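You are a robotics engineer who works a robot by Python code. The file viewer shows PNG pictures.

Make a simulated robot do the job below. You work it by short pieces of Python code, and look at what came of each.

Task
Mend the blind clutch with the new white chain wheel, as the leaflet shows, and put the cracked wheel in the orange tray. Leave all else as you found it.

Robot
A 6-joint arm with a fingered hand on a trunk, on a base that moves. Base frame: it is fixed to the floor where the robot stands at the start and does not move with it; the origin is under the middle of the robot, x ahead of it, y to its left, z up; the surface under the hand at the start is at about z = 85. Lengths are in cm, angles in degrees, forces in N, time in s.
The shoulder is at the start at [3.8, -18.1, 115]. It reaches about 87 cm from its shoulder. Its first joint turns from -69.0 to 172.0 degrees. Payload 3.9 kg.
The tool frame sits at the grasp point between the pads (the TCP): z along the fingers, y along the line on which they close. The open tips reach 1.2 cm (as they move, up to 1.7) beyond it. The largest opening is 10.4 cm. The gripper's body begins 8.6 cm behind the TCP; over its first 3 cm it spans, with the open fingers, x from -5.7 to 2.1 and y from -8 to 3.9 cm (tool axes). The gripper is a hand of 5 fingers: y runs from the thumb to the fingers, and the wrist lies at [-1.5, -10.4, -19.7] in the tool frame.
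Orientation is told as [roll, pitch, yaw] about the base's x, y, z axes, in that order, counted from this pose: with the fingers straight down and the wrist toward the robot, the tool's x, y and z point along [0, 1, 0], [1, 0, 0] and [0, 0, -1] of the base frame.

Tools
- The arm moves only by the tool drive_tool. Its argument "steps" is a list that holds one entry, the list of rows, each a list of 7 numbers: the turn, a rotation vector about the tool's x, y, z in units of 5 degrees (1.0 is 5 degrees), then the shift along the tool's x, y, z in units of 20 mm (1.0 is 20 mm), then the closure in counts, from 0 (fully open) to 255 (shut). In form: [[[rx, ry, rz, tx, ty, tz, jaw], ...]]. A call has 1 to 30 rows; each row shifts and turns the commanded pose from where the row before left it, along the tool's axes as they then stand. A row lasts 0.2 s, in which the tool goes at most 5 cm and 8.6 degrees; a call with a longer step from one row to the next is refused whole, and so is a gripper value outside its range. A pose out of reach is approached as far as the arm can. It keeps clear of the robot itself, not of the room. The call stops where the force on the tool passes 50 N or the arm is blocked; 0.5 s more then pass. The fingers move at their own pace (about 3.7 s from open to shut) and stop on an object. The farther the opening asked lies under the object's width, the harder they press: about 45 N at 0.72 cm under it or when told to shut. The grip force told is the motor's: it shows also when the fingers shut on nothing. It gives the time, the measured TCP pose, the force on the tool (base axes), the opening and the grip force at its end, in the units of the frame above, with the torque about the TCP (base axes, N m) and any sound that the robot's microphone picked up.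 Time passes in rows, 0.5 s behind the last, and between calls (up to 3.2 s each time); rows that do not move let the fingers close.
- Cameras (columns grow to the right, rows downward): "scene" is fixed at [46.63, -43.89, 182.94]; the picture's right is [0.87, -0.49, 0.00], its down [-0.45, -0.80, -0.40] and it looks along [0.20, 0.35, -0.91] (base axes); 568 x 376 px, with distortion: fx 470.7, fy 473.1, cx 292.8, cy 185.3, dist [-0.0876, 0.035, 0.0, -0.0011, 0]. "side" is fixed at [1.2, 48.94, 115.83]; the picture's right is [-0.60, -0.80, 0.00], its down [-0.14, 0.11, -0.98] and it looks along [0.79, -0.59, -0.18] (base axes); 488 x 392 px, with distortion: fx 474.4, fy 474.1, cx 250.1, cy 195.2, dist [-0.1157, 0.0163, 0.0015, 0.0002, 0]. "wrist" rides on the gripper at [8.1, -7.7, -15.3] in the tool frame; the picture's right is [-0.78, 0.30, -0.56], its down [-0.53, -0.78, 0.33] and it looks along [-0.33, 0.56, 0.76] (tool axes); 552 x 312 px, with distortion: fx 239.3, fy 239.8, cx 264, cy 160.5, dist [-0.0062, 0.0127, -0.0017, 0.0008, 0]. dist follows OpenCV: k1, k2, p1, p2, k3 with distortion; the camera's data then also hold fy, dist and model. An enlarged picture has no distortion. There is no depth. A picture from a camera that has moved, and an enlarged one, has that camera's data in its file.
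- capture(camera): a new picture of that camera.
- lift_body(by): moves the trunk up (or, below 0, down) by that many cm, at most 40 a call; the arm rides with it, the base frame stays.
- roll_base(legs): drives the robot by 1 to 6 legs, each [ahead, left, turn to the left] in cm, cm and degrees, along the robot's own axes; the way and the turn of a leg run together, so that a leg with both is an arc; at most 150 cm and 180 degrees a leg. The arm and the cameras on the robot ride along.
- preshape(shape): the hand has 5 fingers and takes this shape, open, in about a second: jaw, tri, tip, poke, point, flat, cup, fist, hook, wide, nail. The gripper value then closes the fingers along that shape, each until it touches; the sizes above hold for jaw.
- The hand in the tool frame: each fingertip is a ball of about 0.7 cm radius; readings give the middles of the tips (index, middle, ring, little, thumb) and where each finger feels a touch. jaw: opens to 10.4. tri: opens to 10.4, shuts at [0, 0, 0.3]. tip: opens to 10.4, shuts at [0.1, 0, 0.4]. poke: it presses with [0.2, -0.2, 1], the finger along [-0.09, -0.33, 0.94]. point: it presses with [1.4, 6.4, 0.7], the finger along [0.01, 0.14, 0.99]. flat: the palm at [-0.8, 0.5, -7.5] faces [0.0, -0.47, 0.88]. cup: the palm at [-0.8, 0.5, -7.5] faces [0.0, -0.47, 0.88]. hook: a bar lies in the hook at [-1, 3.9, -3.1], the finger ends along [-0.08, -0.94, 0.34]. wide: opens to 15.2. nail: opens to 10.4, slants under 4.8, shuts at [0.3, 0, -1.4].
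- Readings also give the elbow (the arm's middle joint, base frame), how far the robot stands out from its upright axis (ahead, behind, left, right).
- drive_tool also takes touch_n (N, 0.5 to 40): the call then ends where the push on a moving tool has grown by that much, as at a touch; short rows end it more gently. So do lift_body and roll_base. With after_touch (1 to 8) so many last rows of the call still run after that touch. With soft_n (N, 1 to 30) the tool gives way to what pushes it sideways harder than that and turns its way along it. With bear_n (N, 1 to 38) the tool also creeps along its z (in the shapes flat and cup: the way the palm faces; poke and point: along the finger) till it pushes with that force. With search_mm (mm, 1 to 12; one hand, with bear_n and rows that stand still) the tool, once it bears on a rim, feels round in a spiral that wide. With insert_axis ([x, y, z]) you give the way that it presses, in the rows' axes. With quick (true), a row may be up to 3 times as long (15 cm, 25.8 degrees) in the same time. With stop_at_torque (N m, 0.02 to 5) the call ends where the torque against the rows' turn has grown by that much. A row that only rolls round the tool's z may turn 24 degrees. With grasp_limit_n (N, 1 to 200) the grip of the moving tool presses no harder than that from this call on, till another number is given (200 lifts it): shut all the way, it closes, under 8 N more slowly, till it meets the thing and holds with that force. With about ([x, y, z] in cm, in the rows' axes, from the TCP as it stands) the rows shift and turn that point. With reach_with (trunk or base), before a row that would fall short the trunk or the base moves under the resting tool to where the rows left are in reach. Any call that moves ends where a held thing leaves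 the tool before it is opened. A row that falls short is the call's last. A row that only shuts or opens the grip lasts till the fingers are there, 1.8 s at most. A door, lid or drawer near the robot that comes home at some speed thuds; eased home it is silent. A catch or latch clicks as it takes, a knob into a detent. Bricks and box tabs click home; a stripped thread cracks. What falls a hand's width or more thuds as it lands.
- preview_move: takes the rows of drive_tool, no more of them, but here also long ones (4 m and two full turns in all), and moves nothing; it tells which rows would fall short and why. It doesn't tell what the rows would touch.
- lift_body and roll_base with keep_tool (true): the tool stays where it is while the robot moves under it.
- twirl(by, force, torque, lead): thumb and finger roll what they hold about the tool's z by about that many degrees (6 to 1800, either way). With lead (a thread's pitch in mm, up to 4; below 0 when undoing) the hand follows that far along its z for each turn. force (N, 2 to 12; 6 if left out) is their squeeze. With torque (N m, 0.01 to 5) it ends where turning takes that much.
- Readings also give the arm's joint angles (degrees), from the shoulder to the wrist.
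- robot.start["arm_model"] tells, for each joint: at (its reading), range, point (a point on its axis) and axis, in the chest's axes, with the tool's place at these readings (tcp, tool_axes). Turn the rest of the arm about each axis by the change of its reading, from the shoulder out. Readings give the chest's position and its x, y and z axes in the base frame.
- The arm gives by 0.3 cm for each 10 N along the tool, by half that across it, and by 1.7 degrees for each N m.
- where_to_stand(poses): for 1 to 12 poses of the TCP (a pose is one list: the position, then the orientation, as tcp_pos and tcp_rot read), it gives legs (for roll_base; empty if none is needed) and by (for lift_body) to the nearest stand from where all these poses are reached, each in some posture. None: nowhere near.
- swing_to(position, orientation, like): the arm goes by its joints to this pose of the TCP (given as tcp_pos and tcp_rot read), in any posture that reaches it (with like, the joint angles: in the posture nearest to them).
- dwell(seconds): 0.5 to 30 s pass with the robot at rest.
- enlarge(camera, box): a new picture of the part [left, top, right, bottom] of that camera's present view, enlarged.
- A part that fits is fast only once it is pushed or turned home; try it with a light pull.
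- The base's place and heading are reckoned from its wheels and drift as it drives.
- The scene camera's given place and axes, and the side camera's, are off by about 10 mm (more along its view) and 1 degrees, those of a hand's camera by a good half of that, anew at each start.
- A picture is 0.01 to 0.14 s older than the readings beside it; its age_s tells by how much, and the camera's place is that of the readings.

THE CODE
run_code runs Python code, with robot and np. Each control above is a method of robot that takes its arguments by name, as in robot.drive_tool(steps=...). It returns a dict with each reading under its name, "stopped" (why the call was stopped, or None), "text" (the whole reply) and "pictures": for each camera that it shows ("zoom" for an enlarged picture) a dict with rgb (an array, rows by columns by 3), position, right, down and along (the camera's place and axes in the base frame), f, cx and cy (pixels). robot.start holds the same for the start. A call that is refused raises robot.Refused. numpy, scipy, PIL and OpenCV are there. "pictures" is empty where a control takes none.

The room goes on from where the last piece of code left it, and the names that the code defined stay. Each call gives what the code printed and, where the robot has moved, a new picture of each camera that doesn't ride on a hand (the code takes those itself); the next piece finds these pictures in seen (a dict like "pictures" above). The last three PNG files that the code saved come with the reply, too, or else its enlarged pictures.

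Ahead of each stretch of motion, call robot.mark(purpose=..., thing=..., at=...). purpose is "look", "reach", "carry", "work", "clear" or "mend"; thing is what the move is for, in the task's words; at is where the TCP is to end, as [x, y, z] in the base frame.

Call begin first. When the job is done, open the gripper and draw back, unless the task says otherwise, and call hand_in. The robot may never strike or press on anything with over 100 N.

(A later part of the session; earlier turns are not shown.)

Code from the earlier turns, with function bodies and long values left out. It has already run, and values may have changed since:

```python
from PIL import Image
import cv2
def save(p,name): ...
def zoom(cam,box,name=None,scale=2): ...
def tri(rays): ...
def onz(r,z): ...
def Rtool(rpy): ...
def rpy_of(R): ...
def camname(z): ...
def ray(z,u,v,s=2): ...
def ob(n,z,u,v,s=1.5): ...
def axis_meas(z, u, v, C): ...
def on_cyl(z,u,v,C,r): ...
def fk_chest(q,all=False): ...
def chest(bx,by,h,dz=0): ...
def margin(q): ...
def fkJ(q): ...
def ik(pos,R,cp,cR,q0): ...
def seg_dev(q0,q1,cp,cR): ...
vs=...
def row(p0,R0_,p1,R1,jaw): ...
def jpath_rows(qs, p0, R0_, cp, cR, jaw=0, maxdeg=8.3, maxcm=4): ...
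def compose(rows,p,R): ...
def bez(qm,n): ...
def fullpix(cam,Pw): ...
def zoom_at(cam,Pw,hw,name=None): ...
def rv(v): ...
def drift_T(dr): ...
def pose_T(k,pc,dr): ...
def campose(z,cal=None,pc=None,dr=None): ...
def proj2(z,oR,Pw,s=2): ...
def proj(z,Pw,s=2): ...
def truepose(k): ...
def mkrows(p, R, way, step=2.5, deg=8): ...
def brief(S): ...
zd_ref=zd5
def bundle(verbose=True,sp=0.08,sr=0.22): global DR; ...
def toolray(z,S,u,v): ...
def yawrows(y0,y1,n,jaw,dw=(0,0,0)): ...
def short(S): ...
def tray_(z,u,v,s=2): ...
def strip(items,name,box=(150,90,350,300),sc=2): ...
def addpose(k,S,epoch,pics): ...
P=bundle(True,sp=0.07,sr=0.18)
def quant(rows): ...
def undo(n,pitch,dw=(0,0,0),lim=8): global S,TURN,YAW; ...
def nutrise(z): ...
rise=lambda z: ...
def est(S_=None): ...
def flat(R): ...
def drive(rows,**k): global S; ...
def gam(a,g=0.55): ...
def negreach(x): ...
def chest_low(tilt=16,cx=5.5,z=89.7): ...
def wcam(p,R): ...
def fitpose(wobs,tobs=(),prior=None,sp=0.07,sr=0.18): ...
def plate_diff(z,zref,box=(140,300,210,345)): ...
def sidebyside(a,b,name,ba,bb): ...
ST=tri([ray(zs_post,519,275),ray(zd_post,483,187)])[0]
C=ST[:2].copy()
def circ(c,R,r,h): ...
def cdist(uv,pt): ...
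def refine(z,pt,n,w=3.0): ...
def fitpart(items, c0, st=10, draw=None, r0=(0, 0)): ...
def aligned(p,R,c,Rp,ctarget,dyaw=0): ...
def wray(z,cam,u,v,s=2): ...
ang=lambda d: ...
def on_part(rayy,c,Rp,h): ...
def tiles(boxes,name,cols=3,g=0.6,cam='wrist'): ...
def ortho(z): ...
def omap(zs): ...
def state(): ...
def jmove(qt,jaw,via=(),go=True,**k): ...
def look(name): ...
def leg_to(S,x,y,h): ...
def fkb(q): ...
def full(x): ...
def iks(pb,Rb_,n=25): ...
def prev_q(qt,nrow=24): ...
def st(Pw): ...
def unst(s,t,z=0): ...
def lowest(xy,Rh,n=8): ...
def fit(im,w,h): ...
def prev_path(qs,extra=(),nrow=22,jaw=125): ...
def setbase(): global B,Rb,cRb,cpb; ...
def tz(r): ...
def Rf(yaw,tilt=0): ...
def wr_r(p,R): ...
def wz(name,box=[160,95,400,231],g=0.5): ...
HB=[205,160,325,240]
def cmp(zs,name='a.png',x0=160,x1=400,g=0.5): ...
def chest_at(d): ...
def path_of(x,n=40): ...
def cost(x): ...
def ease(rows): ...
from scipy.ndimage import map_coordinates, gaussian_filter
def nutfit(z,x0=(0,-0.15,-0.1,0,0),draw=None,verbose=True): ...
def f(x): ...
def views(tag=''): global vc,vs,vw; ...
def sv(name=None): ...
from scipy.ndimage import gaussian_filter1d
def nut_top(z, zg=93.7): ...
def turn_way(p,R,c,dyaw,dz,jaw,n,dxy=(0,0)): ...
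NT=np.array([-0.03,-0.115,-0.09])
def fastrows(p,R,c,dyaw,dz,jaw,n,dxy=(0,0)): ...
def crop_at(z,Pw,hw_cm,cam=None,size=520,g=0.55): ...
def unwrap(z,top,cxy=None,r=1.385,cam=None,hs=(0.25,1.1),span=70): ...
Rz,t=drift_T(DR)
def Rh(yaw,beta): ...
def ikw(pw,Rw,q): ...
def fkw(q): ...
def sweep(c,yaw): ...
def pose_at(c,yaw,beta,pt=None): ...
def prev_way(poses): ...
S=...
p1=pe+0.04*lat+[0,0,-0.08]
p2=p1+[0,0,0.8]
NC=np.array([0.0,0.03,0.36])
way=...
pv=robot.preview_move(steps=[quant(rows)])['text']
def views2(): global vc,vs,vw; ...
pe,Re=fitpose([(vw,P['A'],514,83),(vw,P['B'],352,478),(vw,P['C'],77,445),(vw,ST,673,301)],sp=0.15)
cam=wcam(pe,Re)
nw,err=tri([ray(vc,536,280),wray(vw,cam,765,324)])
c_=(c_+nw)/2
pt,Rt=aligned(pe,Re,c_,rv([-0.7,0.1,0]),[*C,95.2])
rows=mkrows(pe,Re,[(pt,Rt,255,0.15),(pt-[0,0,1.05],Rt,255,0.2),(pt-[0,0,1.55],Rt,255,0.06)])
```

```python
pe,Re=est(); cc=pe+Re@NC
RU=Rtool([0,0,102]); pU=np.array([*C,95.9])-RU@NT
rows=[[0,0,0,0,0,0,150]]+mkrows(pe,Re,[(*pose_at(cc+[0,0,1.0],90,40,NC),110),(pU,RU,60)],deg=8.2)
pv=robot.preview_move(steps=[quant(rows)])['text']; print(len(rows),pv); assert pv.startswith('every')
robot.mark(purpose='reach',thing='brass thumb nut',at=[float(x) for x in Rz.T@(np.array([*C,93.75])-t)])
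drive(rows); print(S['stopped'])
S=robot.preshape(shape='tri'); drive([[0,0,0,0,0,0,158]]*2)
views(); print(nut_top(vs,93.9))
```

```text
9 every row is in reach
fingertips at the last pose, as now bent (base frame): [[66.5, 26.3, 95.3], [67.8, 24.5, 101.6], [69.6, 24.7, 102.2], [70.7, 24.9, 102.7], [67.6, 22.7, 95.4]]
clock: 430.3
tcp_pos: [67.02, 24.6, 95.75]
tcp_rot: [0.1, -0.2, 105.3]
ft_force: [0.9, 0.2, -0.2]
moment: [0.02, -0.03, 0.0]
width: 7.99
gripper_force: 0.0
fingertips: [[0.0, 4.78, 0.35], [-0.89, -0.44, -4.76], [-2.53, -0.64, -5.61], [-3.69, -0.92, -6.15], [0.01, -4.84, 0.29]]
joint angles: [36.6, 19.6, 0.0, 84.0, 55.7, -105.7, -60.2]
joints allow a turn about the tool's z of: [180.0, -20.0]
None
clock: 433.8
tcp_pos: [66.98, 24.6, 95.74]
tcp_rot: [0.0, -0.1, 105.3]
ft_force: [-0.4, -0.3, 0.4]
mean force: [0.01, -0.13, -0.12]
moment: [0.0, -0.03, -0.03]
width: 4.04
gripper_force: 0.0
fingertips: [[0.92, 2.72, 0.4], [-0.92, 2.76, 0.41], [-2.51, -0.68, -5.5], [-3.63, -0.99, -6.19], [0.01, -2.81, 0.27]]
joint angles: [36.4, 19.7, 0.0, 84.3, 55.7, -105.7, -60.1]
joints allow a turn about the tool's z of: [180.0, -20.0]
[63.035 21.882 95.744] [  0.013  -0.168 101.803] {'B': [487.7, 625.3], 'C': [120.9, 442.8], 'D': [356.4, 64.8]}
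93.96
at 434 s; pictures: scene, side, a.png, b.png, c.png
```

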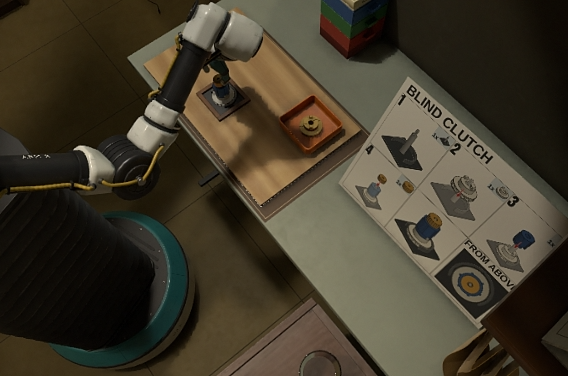

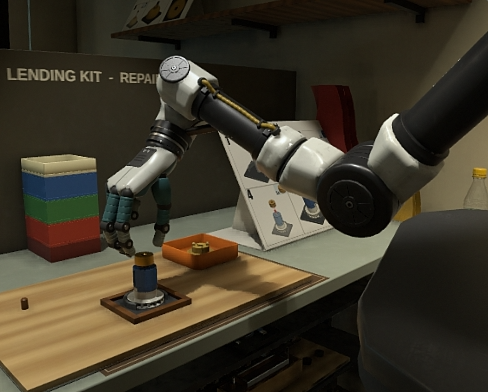

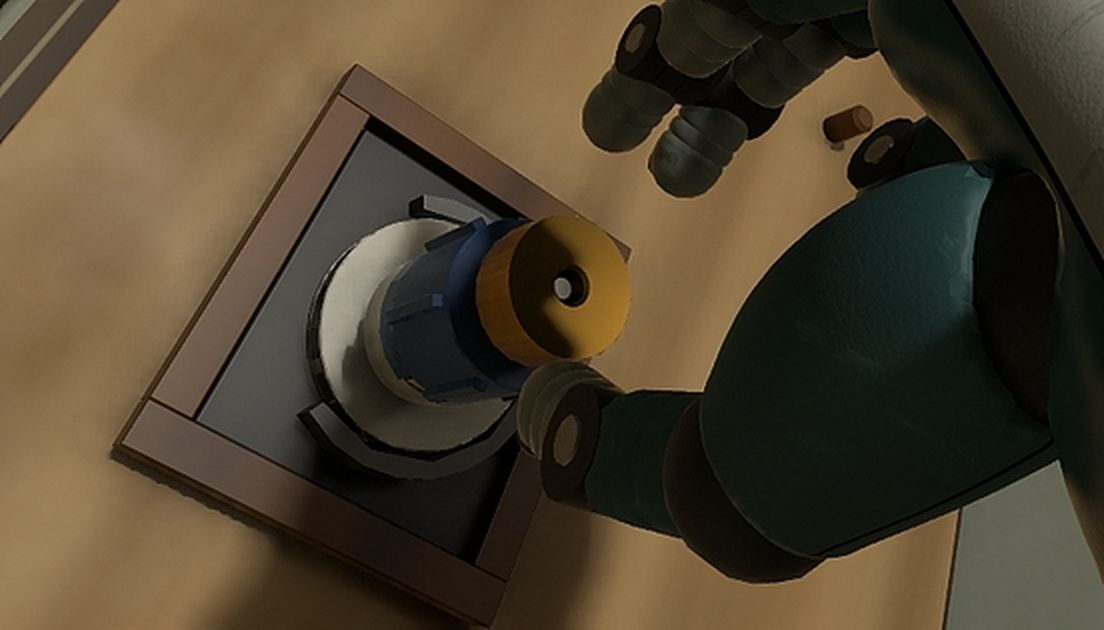

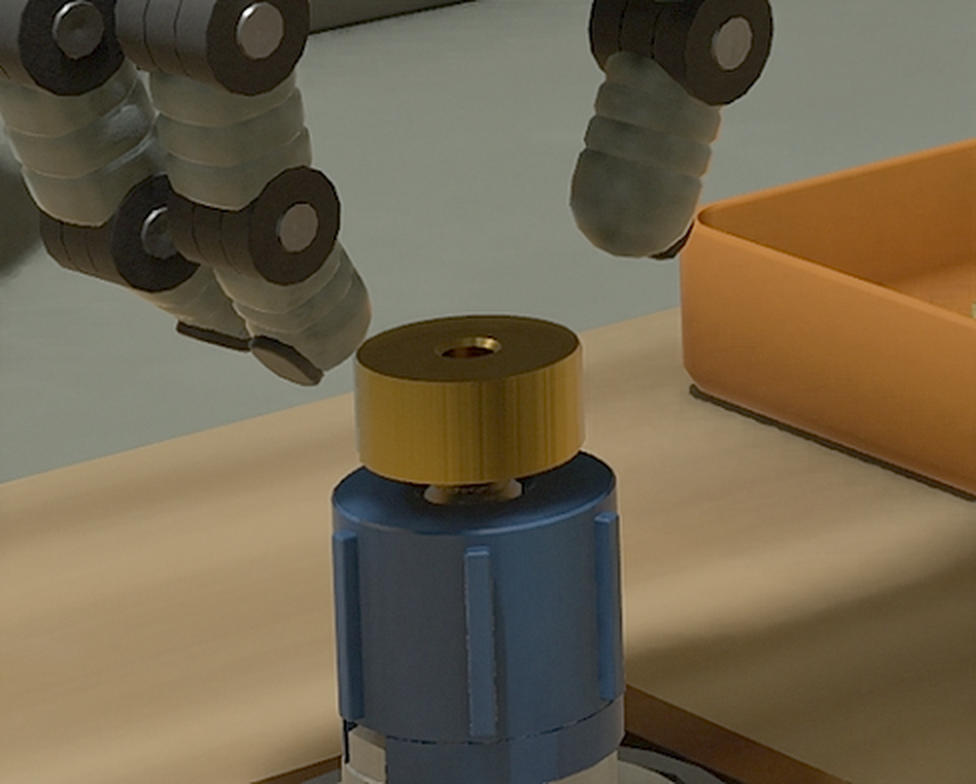

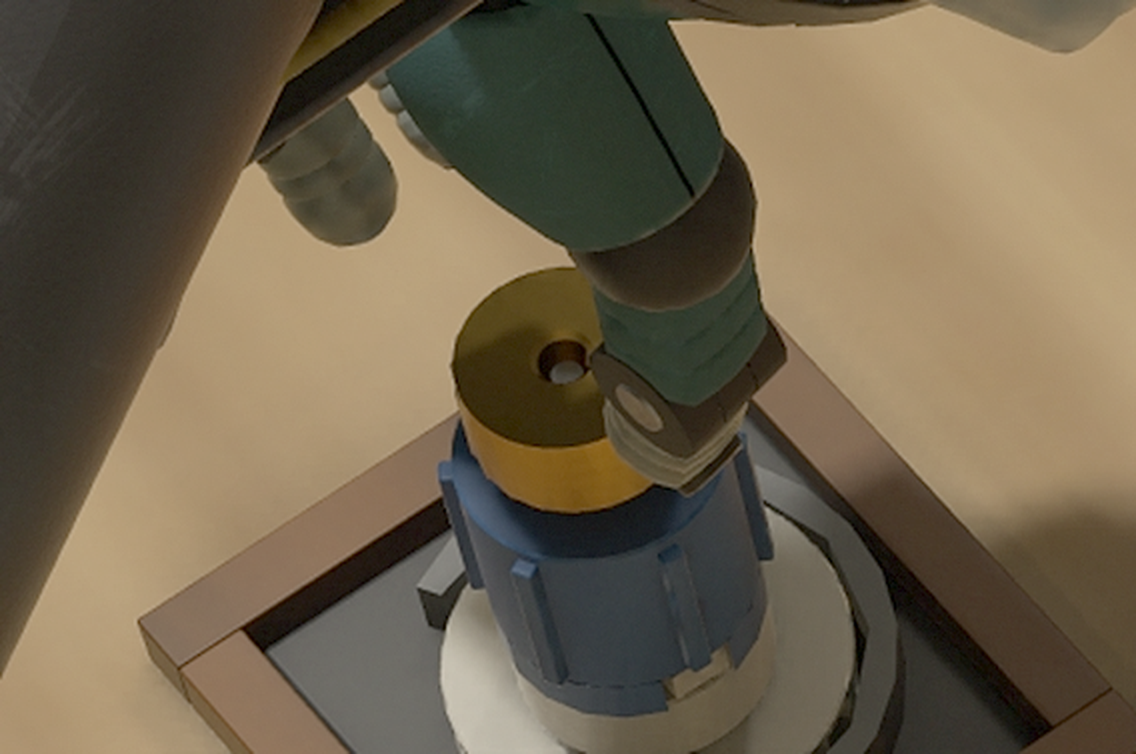

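```python
pe,Re=fitpose([(vw,P['D'],356,64),(vw,P['C'],121,444),(vw,ST,563,289),(vw,P['A'],632,254)])
print(Re.T@(ST-pe))
def nut_front(z,zg=93.75):
    o=campose(z)[0]; a0=np.arctan2(o[1]-C[1],o[0]-C[0]); an=a0+np.radians(np.arange(5,45,2.)); zs_=np.arange(zg-0.32,zg+0.32,0.005); prof=[]
    for h in zs_:
        uv=(proj2(z,campose(z),np.c_[C[0]+1.37*np.cos(an),C[1]+1.37*np.sin(an),h+0*an])+0.5)/2-0.5
        prof.append(map_coordinates(z['rgb'][...,0].astype(float),[uv[:,1],uv[:,0]],order=1).mean())
    return round(float(zs_[gaussian_filter1d(np.array(prof),3,order=1).argmin()]),3)
print('front ref',nut_front(zd_ref),'now',nut_front(vs))
NTs=np.array([0,-0.13,0]); ccm=np.array([C[0]-0.02,C[1]+0.02,93.75]); Rcm=Rtool([0,0,102]); pcm=ccm-Rcm@NTs
TURN=0; shots2=[]
def stroke(first=None,lim=9,dz=-0.045,dxy=(0,0),**kw):
    global pcm,Rcm,ccm,TURN,S
    if first is None:
        back,pcm,Rcm=fastrows(pcm,Rcm,ccm,102-rpy_of(Rcm)[2],max(0,93.52-ccm[2]),158,8,dxy); rows=[[0,0,0,0,0,0,158]]+back; ccm=pcm+Rcm@NTs
    else: rows=first
    r2,pcm,Rcm=fastrows(pcm,Rcm,ccm,-150,dz,255,12); ccm=pcm+Rcm@NTs
    S=robot.drive_tool(steps=[quant(rows+[[0,0,0,0,0,0,255]]+r2)],grasp_limit_n=lim,**kw); short(S); TURN+=150
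    z=sv(); shots2.append(z); print('  turn',TURN,'top',nut_front(z),'err',(est()[0]-pcm).round(2),S['stopped'])
    return not S['stopped'] and np.linalg.norm(S['ft_force'])<6 and 1.6<S['width']<2.6
def show2(n=3): Image.fromarray(np.hstack([fit(gam(z['rgb'],0.6)[70:,120:360],480,644) for z in shots2[-n:]])).save('a.png')
robot.mark(purpose='work',thing='brass thumb nut',at=[float(x) for x in Rz.T@(np.array([*C,93.5])-t)])
if stroke(first=mkrows(pe,Re,[(pcm,Rcm,158,0.6)]),dz=-0.07): stroke()
show2()
```

```text
pose [63.011 21.908 95.689] [ -0.011  -0.254 101.945] corr [-0.024  0.026 -0.055  0.089 -0.005  0.142] res [ 1.1  1.3 -0.2  0.1 -0.4  0.2 -0.6 -2.1]
[-0.117 -0.207  2.073]
front ref 93.67 now 93.97
438.8 [67.32, 24.25, 93.87] [0.0, 0.0, -44.7] F [-0.6, -0.1, 0.0] M [-0.01, 0.04, 0.02] w 2.0 6.8 thumb [0.06, -2.12, 0.22]  []
  turn 150 top 94.05 err [ 0.07 -0.18  0.16] None
445.8 [67.34, 24.28, 93.85] [0.1, 0.1, -44.4] F [-1.4, 0.3, -0.2] M [0.05, 0.03, 0.04] w 2.19 6.4 thumb [-0.06, -2.05, 0.2]  []
  turn 300 top 93.895 err [ 0.09 -0.12  0.16] None
at 446 s; pictures: scene, side, a.png
```

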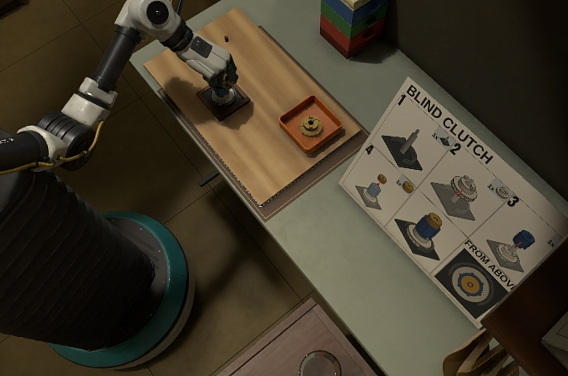

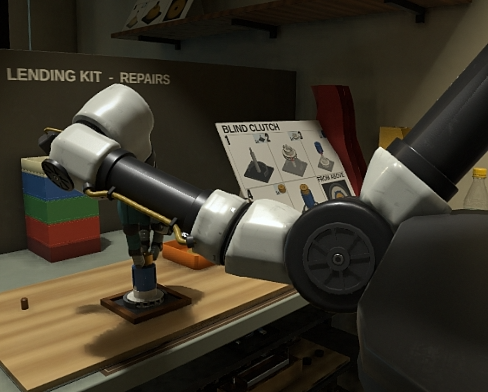

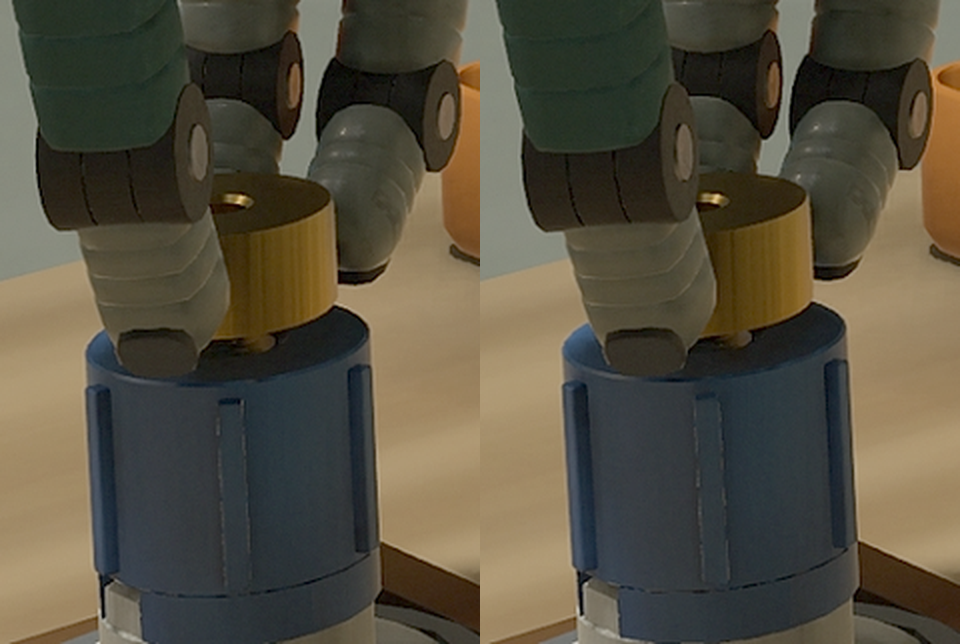

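```python
def shift_of(z,ref,box):
    x0,y0,x1,y1=[v//2 for v in box]; up=lambda a:cv2.resize(np.sqrt(a.astype(np.float32)),None,fx=6,fy=6,interpolation=cv2.INTER_CUBIC)
    T_=up(ref['rgb'][y0:y1,x0:x1]); I_=up(z['rgb'][y0-8:y1+20,x0-8:x1+8]); m=cv2.matchTemplate(I_,T_,cv2.TM_CCOEFF_NORMED); j,i=np.unravel_index(m.argmax(),m.shape); return np.array([i/6-8,j/6-8])*2
def gap(z): 
    a=shift_of(z,shots2[0],(476,336,560,410)); b=shift_of(z,shots2[0],(450,522,625,570)); return 'down since stroke 1 %.3f'%((a[1]-b[1])/76.5),'clutch shift px',b.round(1)
print(gap(shots2[1]),gap(vs))
pcm=pcm+[0.06,-0.1,0.14]; ccm=pcm+Rcm@NTs
def stroke(lim=9,dz=-0.045,**kw):
    global pcm,Rcm,ccm,TURN,S
    tgt=np.array([C[0]-0.02,C[1]+0.02,max(93.5,93.73-TURN/3600)])-ccm
    back,pcm,Rcm=fastrows(pcm,Rcm,ccm,102-rpy_of(Rcm)[2],tgt[2],158,8,tgt[:2]); rows=[[0,0,0,0,0,0,158]]+back; ccm=pcm+Rcm@NTs
    r2,pcm,Rcm=fastrows(pcm,Rcm,ccm,-150,dz,255,12); ccm=pcm+Rcm@NTs
    S=robot.drive_tool(steps=[quant(rows+[[0,0,0,0,0,0,255]]+r2)],grasp_limit_n=lim,**kw); short(S); TURN+=150
    z=sv(); shots2.append(z); print('  turn',TURN,gap(z),'err',(est()[0]-pcm).round(2),S['stopped'])
    return not S['stopped'] and np.linalg.norm(S['ft_force'])<6 and 1.6<S['width']<2.6 and S['moment'][2]<0.1
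for i in range(5):
    if not stroke(): break
show2()
```

```text
('down since stroke 1 0.052', 'clutch shift px', array([-3.3, -5.3])) ('down since stroke 1 -0.462', 'clutch shift px', array([ 7.7, 40. ]))
453.1 [67.13, 24.25, 93.63] [0.2, -0.3, -44.6] F [-1.8, -2.5, 0.5] M [-0.03, 0.01, 0.03] w 1.85 9.5 thumb [-0.16, -2.16, 0.32]  []
  turn 450 ('down since stroke 1 0.052', 'clutch shift px', array([0.7, 8.3])) err [-0.02 -0.14  0.06] None
460.3 [67.31, 24.42, 93.48] [0.3, -0.4, -44.6] F [-0.7, -2.6, -0.5] M [-0.03, 0.0, 0.03] w 1.93 9.8 thumb [-0.05, -2.07, 0.34]  []
  turn 600 ('down since stroke 1 0.092', 'clutch shift px', array([-6.,  4.])) err [ 0.12 -0.02 -0.11] None
467.2 [67.25, 24.34, 93.47] [0.1, -0.4, -44.5] F [-1.7, -2.0, 1.0] M [-0.03, -0.03, 0.05] w 1.79 8.8 thumb [-0.06, -2.04, 0.31]  []
  turn 750 ('down since stroke 1 0.148', 'clutch shift px', array([ 3.7, 10.3])) err [ 0.12 -0.1  -0.09] None
474.5 [67.25, 24.34, 93.42] [0.1, -0.1, -44.5] F [-0.9, -2.1, 0.1] M [0.02, 0.04, 0.01] w 2.01 6.3 thumb [-0.06, -2.04, 0.31]  []
  turn 900 ('down since stroke 1 0.179', 'clutch shift px', array([0.7, 9.3])) err [ 0.07 -0.09 -0.11] None
481.5 [67.25, 24.38, 93.43] [0.3, -0.2, -44.7] F [-0.4, -2.4, -0.9] M [-0.05, 0.03, 0.01] w 1.96 9.3 thumb [-0.08, -1.94, 0.32]  []
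  turn 1050 ('down since stroke 1 0.227', 'clutch shift px', array([-1.7,  3. ])) err [ 0.08 -0.06  0.05] None
at 481 s; pictures: scene, side, a.png
```

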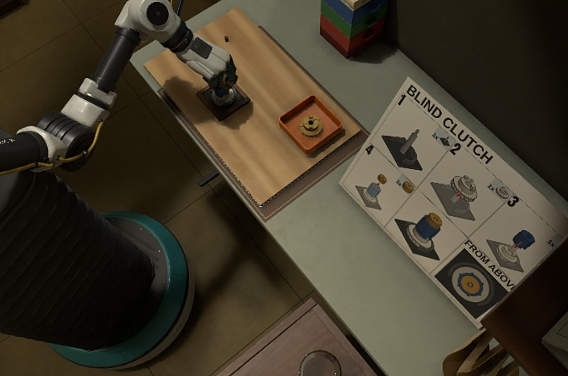

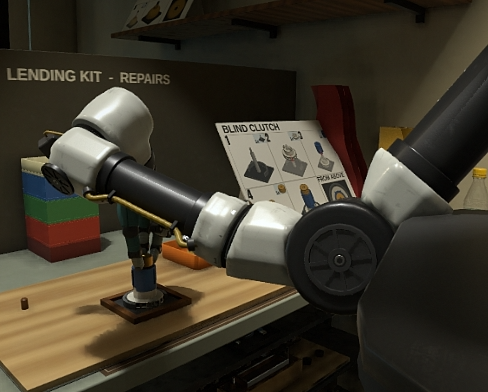

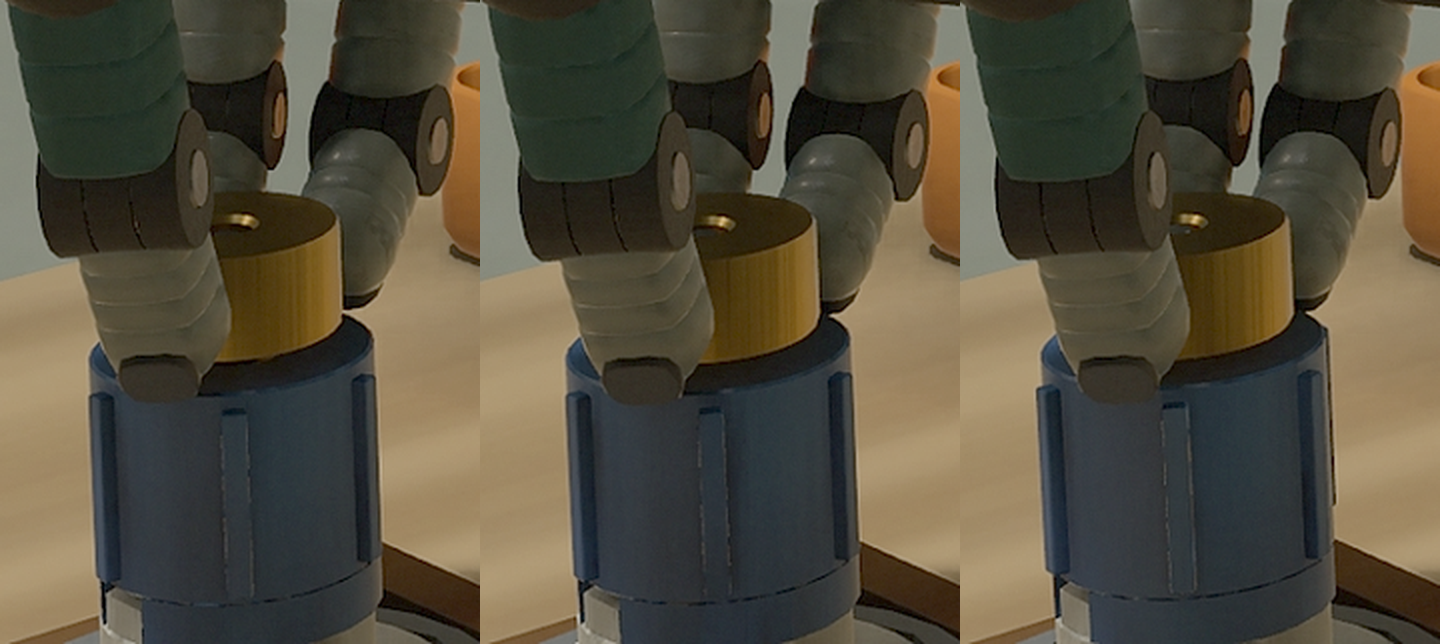

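```python
pcm=pcm+[0.04,0.1,0]; ccm=pcm+Rcm@NTs
for i in range(4):
    if not stroke(lim=10,stop_at_torque=0.12): break
show2(); print(S['text'])
```

```text
488.3 [67.02, 24.44, 93.39] [-0.1, 0.1, -44.4] F [-0.8, 2.1, 0.1] M [0.01, 0.0, 0.03] w 2.0 9.6 thumb [-0.08, -1.94, 0.32]  []
  turn 1200 ('down since stroke 1 0.266', 'clutch shift px', array([12.3,  6.3])) err [ 0.   -0.06 -0.01] None
495.5 [67.02, 24.42, 93.38] [0.2, -0.3, -44.9] F [-0.2, -0.8, -0.4] M [0.01, 0.0, 0.03] w 1.88 6.8 thumb [0.01, -2.07, 0.33]  []
  turn 1350 ('down since stroke 1 -0.061', 'clutch shift px', array([ 8.3, 37.7])) err [-0.01 -0.05 -0.08] None
502.8 [67.02, 24.42, 93.43] [-0.1, 0.2, -33.9] F [0.3, 1.9, -0.5] M [0.01, 0.01, 0.19] w 1.79 9.9 thumb [-0.08, -1.95, 0.27] stopped in row 22: the torque grew by the amount asked; the commanded pose is now the measured one []
  turn 1500 ('down since stroke 1 0.105', 'clutch shift px', array([15., 24.])) err [-0.02 -0.01 -0.03] stopped in row 22: the torque grew by the amount asked; the commanded pose is now the measured one
clock: 502.8
tcp_pos: [67.02, 24.42, 93.43]
tcp_rot: [-0.1, 0.2, -33.9]
ft_force: [0.3, 1.9, -0.5]
moment: [0.01, 0.01, 0.19]
width: 1.79
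gripper_force: 9.9
shape: tri
fingertips: [[0.99, 1.29, 0.36], [-0.86, 1.54, 0.46], [-2.47, -0.33, -6.45], [-3.68, -0.55, -7.02], [-0.08, -1.95, 0.27]]
touch: [[0.67, 1.06, 0.42], [-0.78, 1.11, 0.4], -, -, [-0.07, -1.49, 0.31]]
joint angles: [28.3, -8.6, 0.0, 83.5, -41.9, -94.2, 59.4]
elbow: [31.52, 17.23, 101.9]
joints allow a turn about the tool's z of: [50.0, -160.0]
trunk travel left (down, up): [-39.8, 5.9]
robot x, y, heading: [8.1, 18.05, 32.2]
stands out: [56.7, 31.5, 28.6, 32.2]
chest position: [6.21, 16.93, 129.49]
chest axes: [[0.8458, 0.5334, -0.0116], [-0.5334, 0.8458, 0.0016], [0.0107, 0.0049, 0.9999]]
stopped in row 22: the torque grew by the amount asked; the commanded pose is now the measured one
at 503 s; pictures: scene, side, a.png
```

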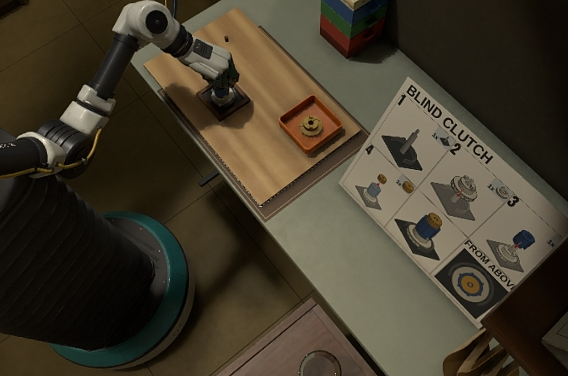

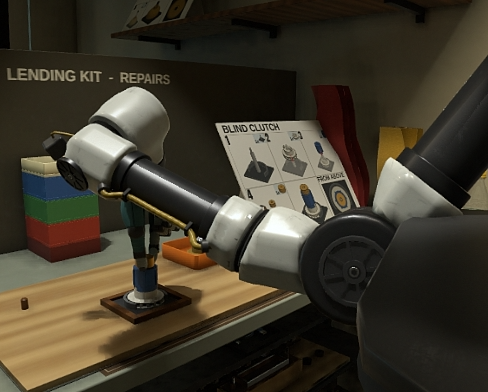

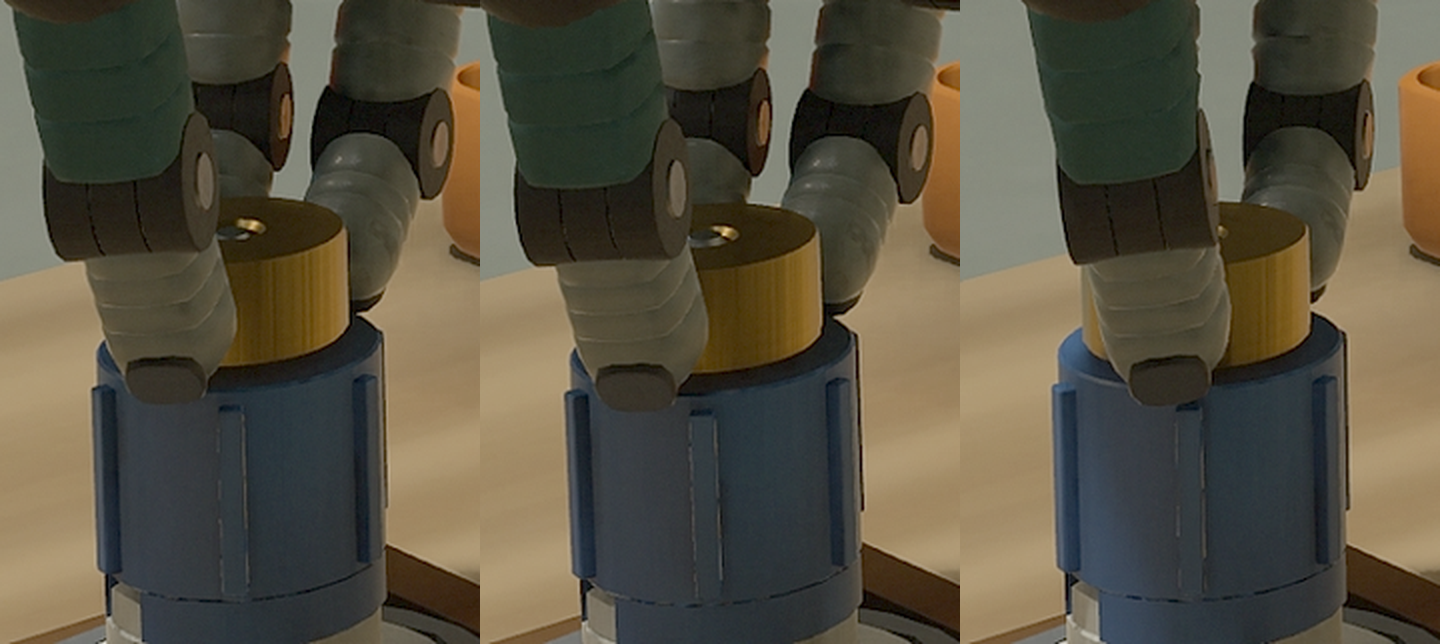

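```python
k0=zoom('wrist',HB)
pe,Re=est(); r2,_,_=fastrows(pe,Re,pe+Re@NTs,-24,-0.01,255,8,(0,0.04))
drive([[0,0,0,0,0,0,255]]*3+r2,grasp_limit_n=25,stop_at_torque=0.17); print(S['stopped'],S.get('sound'))
shots2.append(sv()); show2(2); k1=zoom('wrist',HB); cmp([k0,k1],'b.png',100,430,0.6)
```

```text
clock: 505.8
tcp_pos: [67.42, 24.15, 93.6]
tcp_rot: [0.3, 0.0, -47.6]
ft_force: [4.3, -2.3, 1.8]
moment: [-0.01, 0.03, 0.06]
width: 1.26
gripper_force: 25.0
fingertips: [[0.69, 0.64, 0.2], [-0.99, 0.61, -0.1], [-2.47, -0.33, -6.45], [-3.68, -0.55, -7.02], [1.23, -0.02, -0.26]]
touch: [-, [-0.89, 0.13, -0.04], -, -, -]
joint angles: [31.8, -9.0, 0.0, 77.2, -45.4, -99.6, 72.7]
joints allow a turn about the tool's z of: [30.0, -170.0]
stopped in row 9: the torque grew by the amount asked; the commanded pose is now the measured one
stopped in row 9: the torque grew by the amount asked; the commanded pose is now the measured one None
at 506 s; pictures: scene, side, a.png, b.png
```

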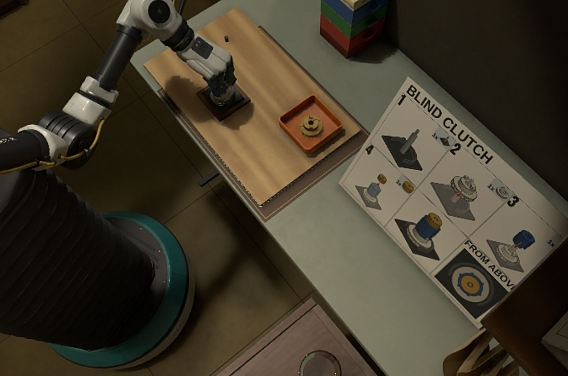

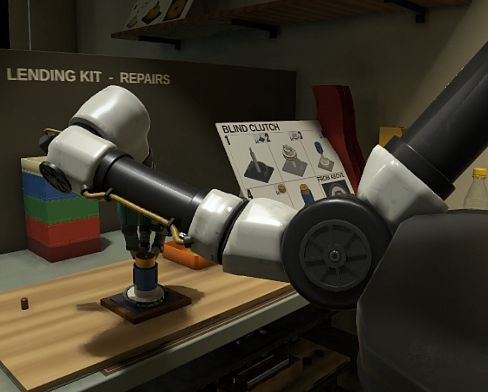

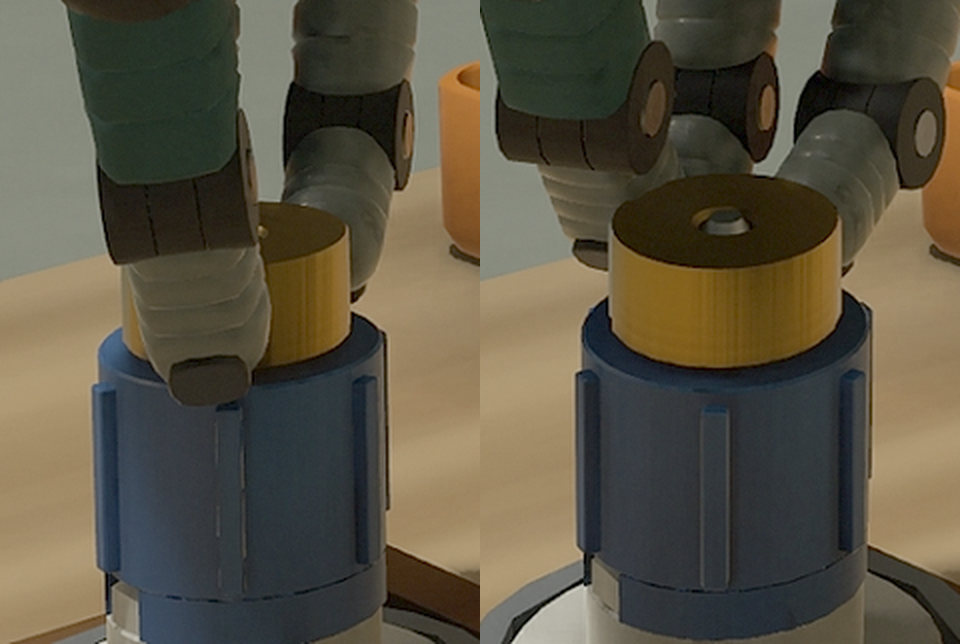

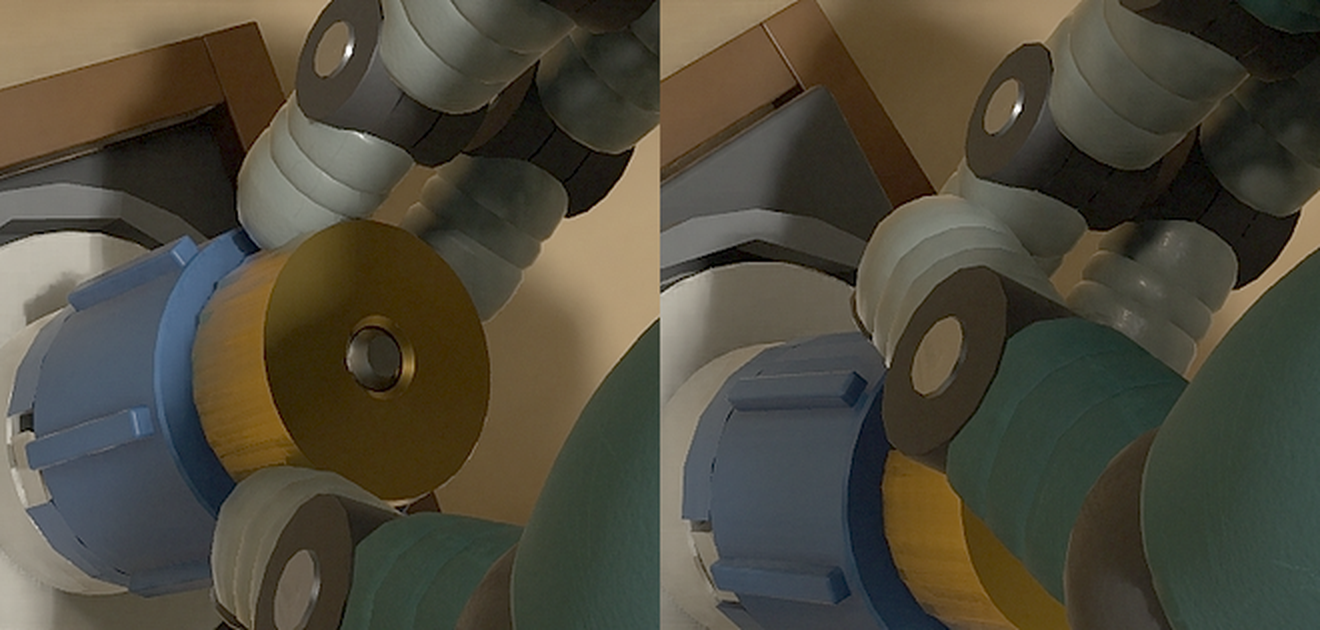

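```python
m1=wz('a.png',[120,120,400,300],0.6); m2=zoom('side',[85,230,215,335],'b.png'); m3=zoom_at('scene',[*C,89],40,'c.png'); pe,Re=est(); print(pe,Re.T@(ST-pe))
```

```text
[63.448 21.35  93.546] [ 0.025 -0.479 -0.068]
at 506 s; pictures: a.png, b.png, c.png
```

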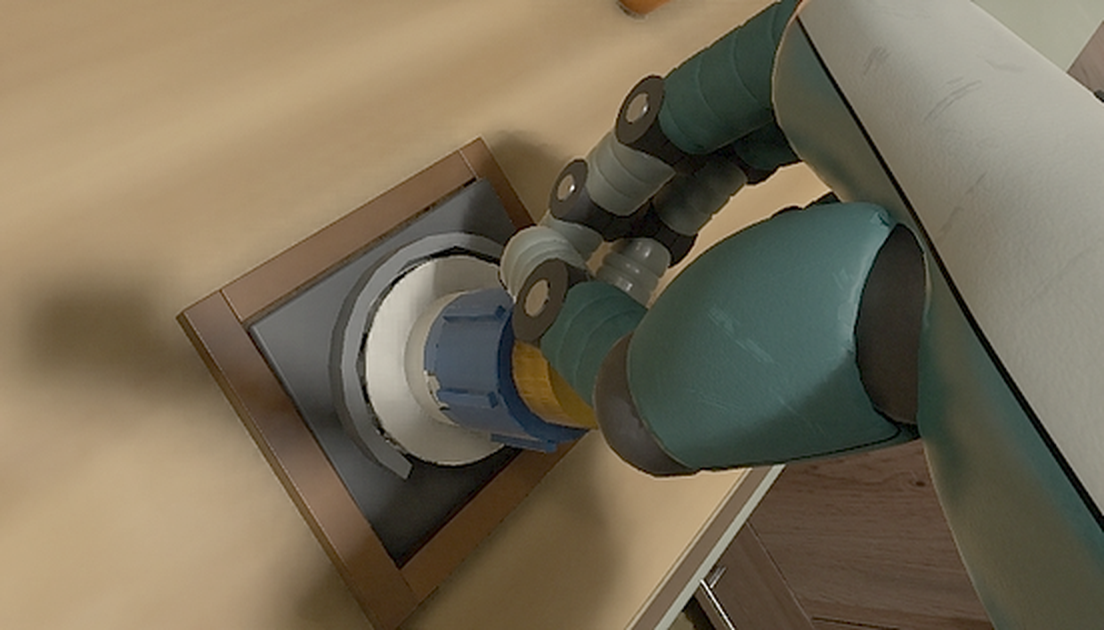

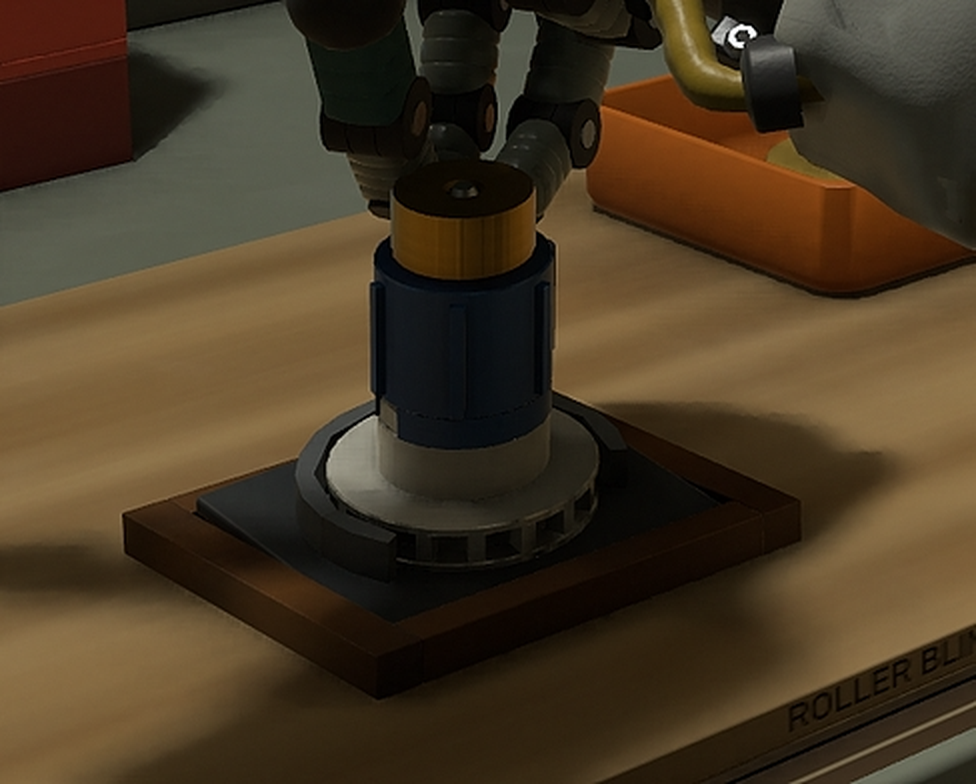

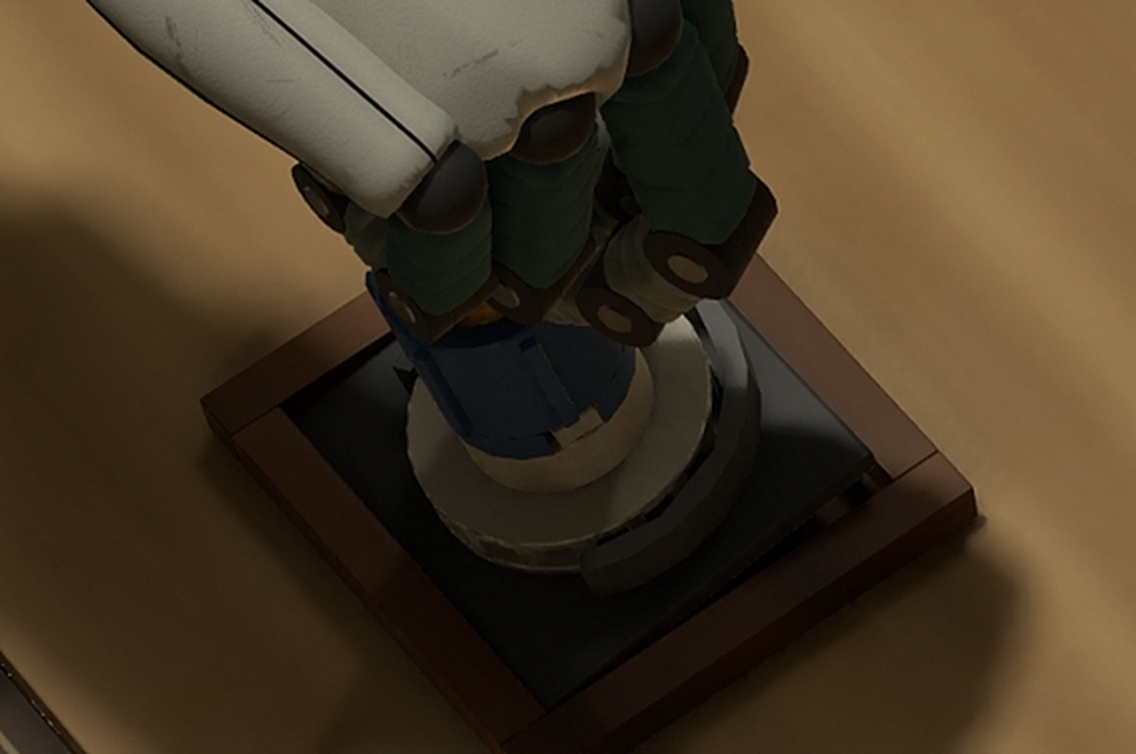

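```python
d_=np.array([np.cos(np.radians(-22)),np.sin(np.radians(-22)),0]); pb_=pe+d_*1.55+[0,0,-0.3]
robot.mark(purpose='mend',thing='blind clutch',at=[float(x) for x in Rz.T@(pb_-t)])
drive(mkrows(pe,Re,[(pb_,None,255,0.18)])); print(S['stopped'],S.get('sound'))
m1=wz('a.png',[120,120,400,300],0.6); m2=zoom('side',[85,230,215,335],'b.png'); m3=zoom_at('scene',[*C,89],40,'c.png'); pe,Re=est(); print(pe,Re.T@(ST-pe),proj(m2,ST))
```

```text
clock: 508.2
tcp_pos: [68.57, 23.62, 93.4]
tcp_rot: [0.0, 0.0, -47.8]
ft_force: [2.3, -3.3, 0.8]
moment: [-0.2, 0.12, -0.07]
width: 0.0
gripper_force: 25.4
fingertips: [[0.78, 0.32, 0.4], [-1.07, -0.78, -0.39], [-2.47, -0.33, -6.45], [-3.68, -0.55, -7.02], [0.01, 0.45, -0.31]]
joint angles: [33.2, -7.3, 0.0, 74.7, -43.7, -99.1, 73.2]
joints allow a turn about the tool's z of: [40.0, -180.0]
stopped in row 8: the held thing left the tool; the commanded pose is now the measured one
stopped in row 8: the held thing left the tool; the commanded pose is now the measured one None
[64.627 20.754 93.355] [-0.524 -1.68  -0.26 ] [453.284 197.107]
at 508 s; pictures: scene, side, a.png, b.png, c.png
```

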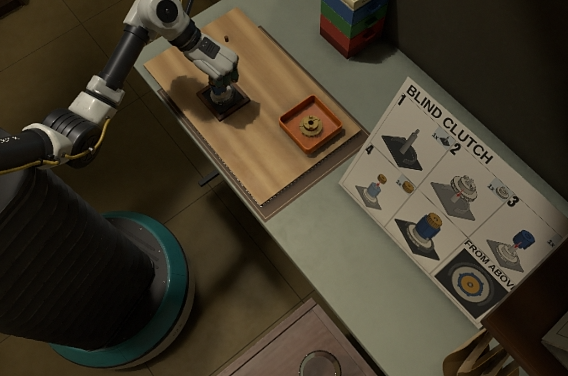

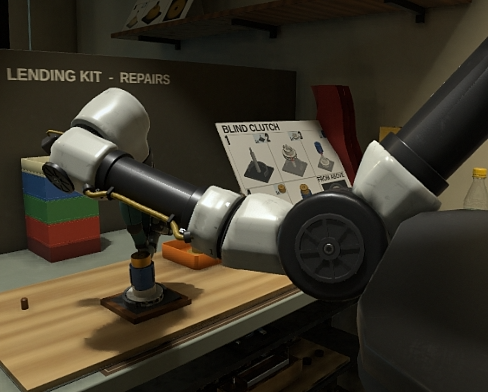

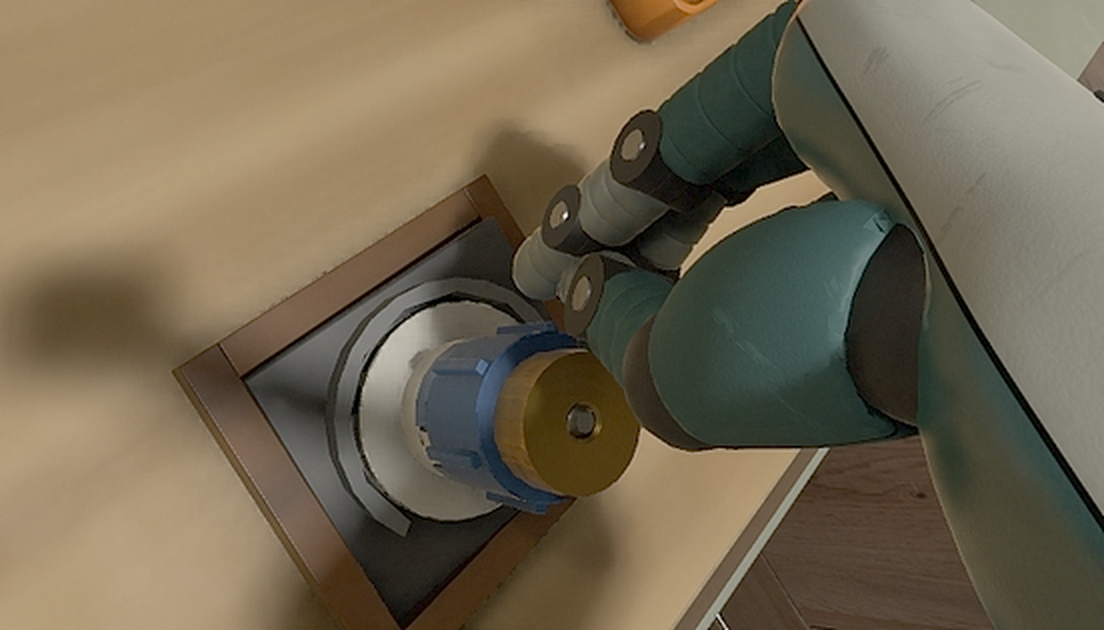

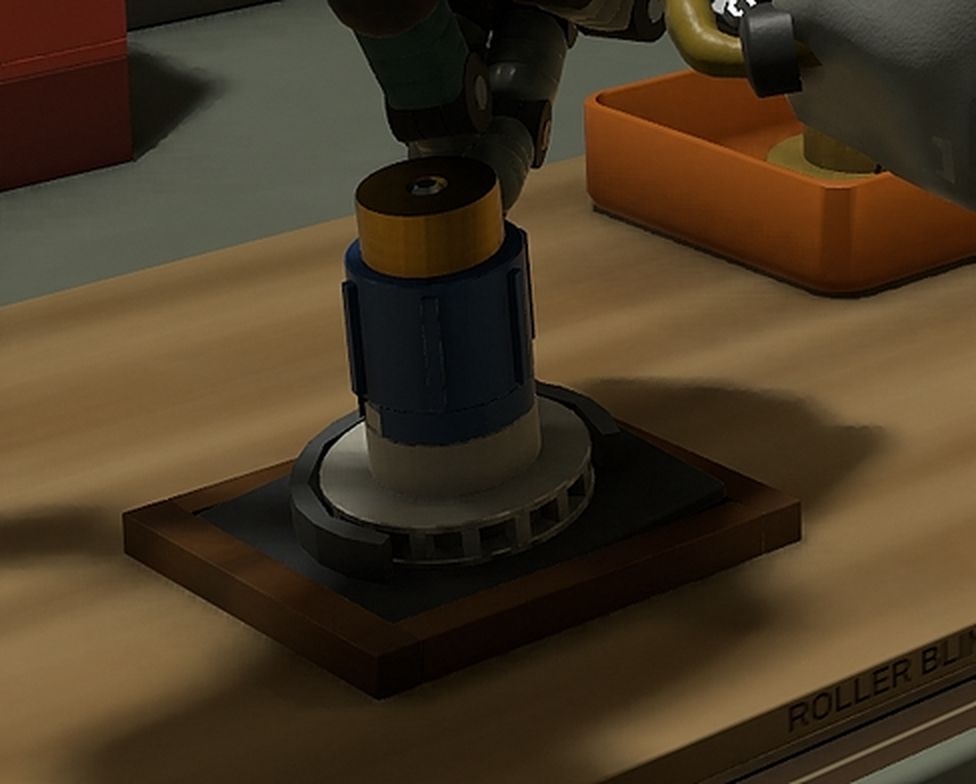

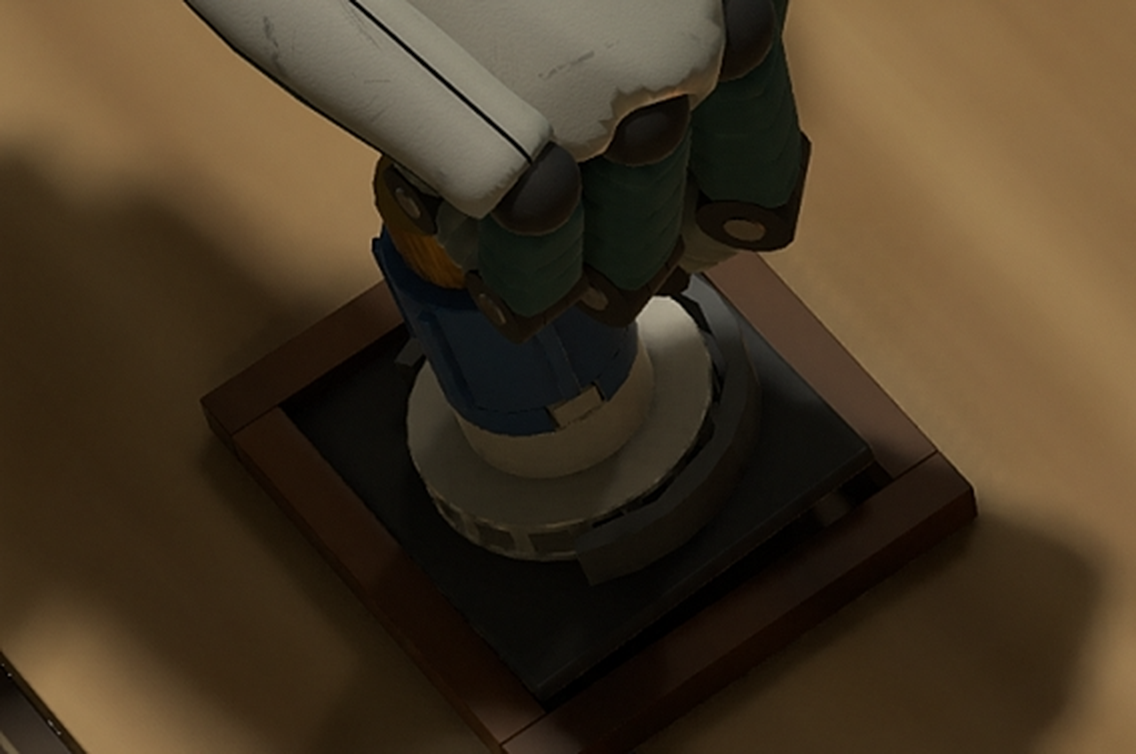

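```python
d_=np.array([np.cos(np.radians(-55)),np.sin(np.radians(-55)),0]); pb_=pe+d_*1.9+[0,0,-0.3]
drive(mkrows(pe,Re,[(pb_,None,255,0.2)]),grasp_limit_n=6); print(S['stopped'],S.get('sound'))
m1=wz('a.png',[120,120,400,300],0.6); m2=zoom('side',[85,230,215,335],'b.png'); m3=zoom_at('scene',[*C,89],40,'c.png'); pe,Re=est(); print(pe,Re.T@(ST-pe),proj(m2,ST))
```

```text
clock: 510.6
tcp_pos: [69.74, 22.22, 93.03]
tcp_rot: [0.3, 0.1, -47.6]
ft_force: [0.4, 0.3, 0.1]
moment: [0.01, -0.01, -0.01]
width: 0.1
gripper_force: 3.0
fingertips: [[1.02, 0.29, 0.41], [-0.99, 0.26, 0.35], [-2.53, -0.6, -6.05], [-3.66, -0.68, -6.7], [0.07, -0.09, -0.23]]
joint angles: [33.3, -4.9, 0.0, 74.4, -41.1, -98.2, 73.0]
joints allow a turn about the tool's z of: [40.0, -200.0]
None None
[65.662 19.33  93.066] [-0.428 -3.442 -0.542] [453.284 197.107]
at 511 s; pictures: scene, side, a.png, b.png, c.png
```

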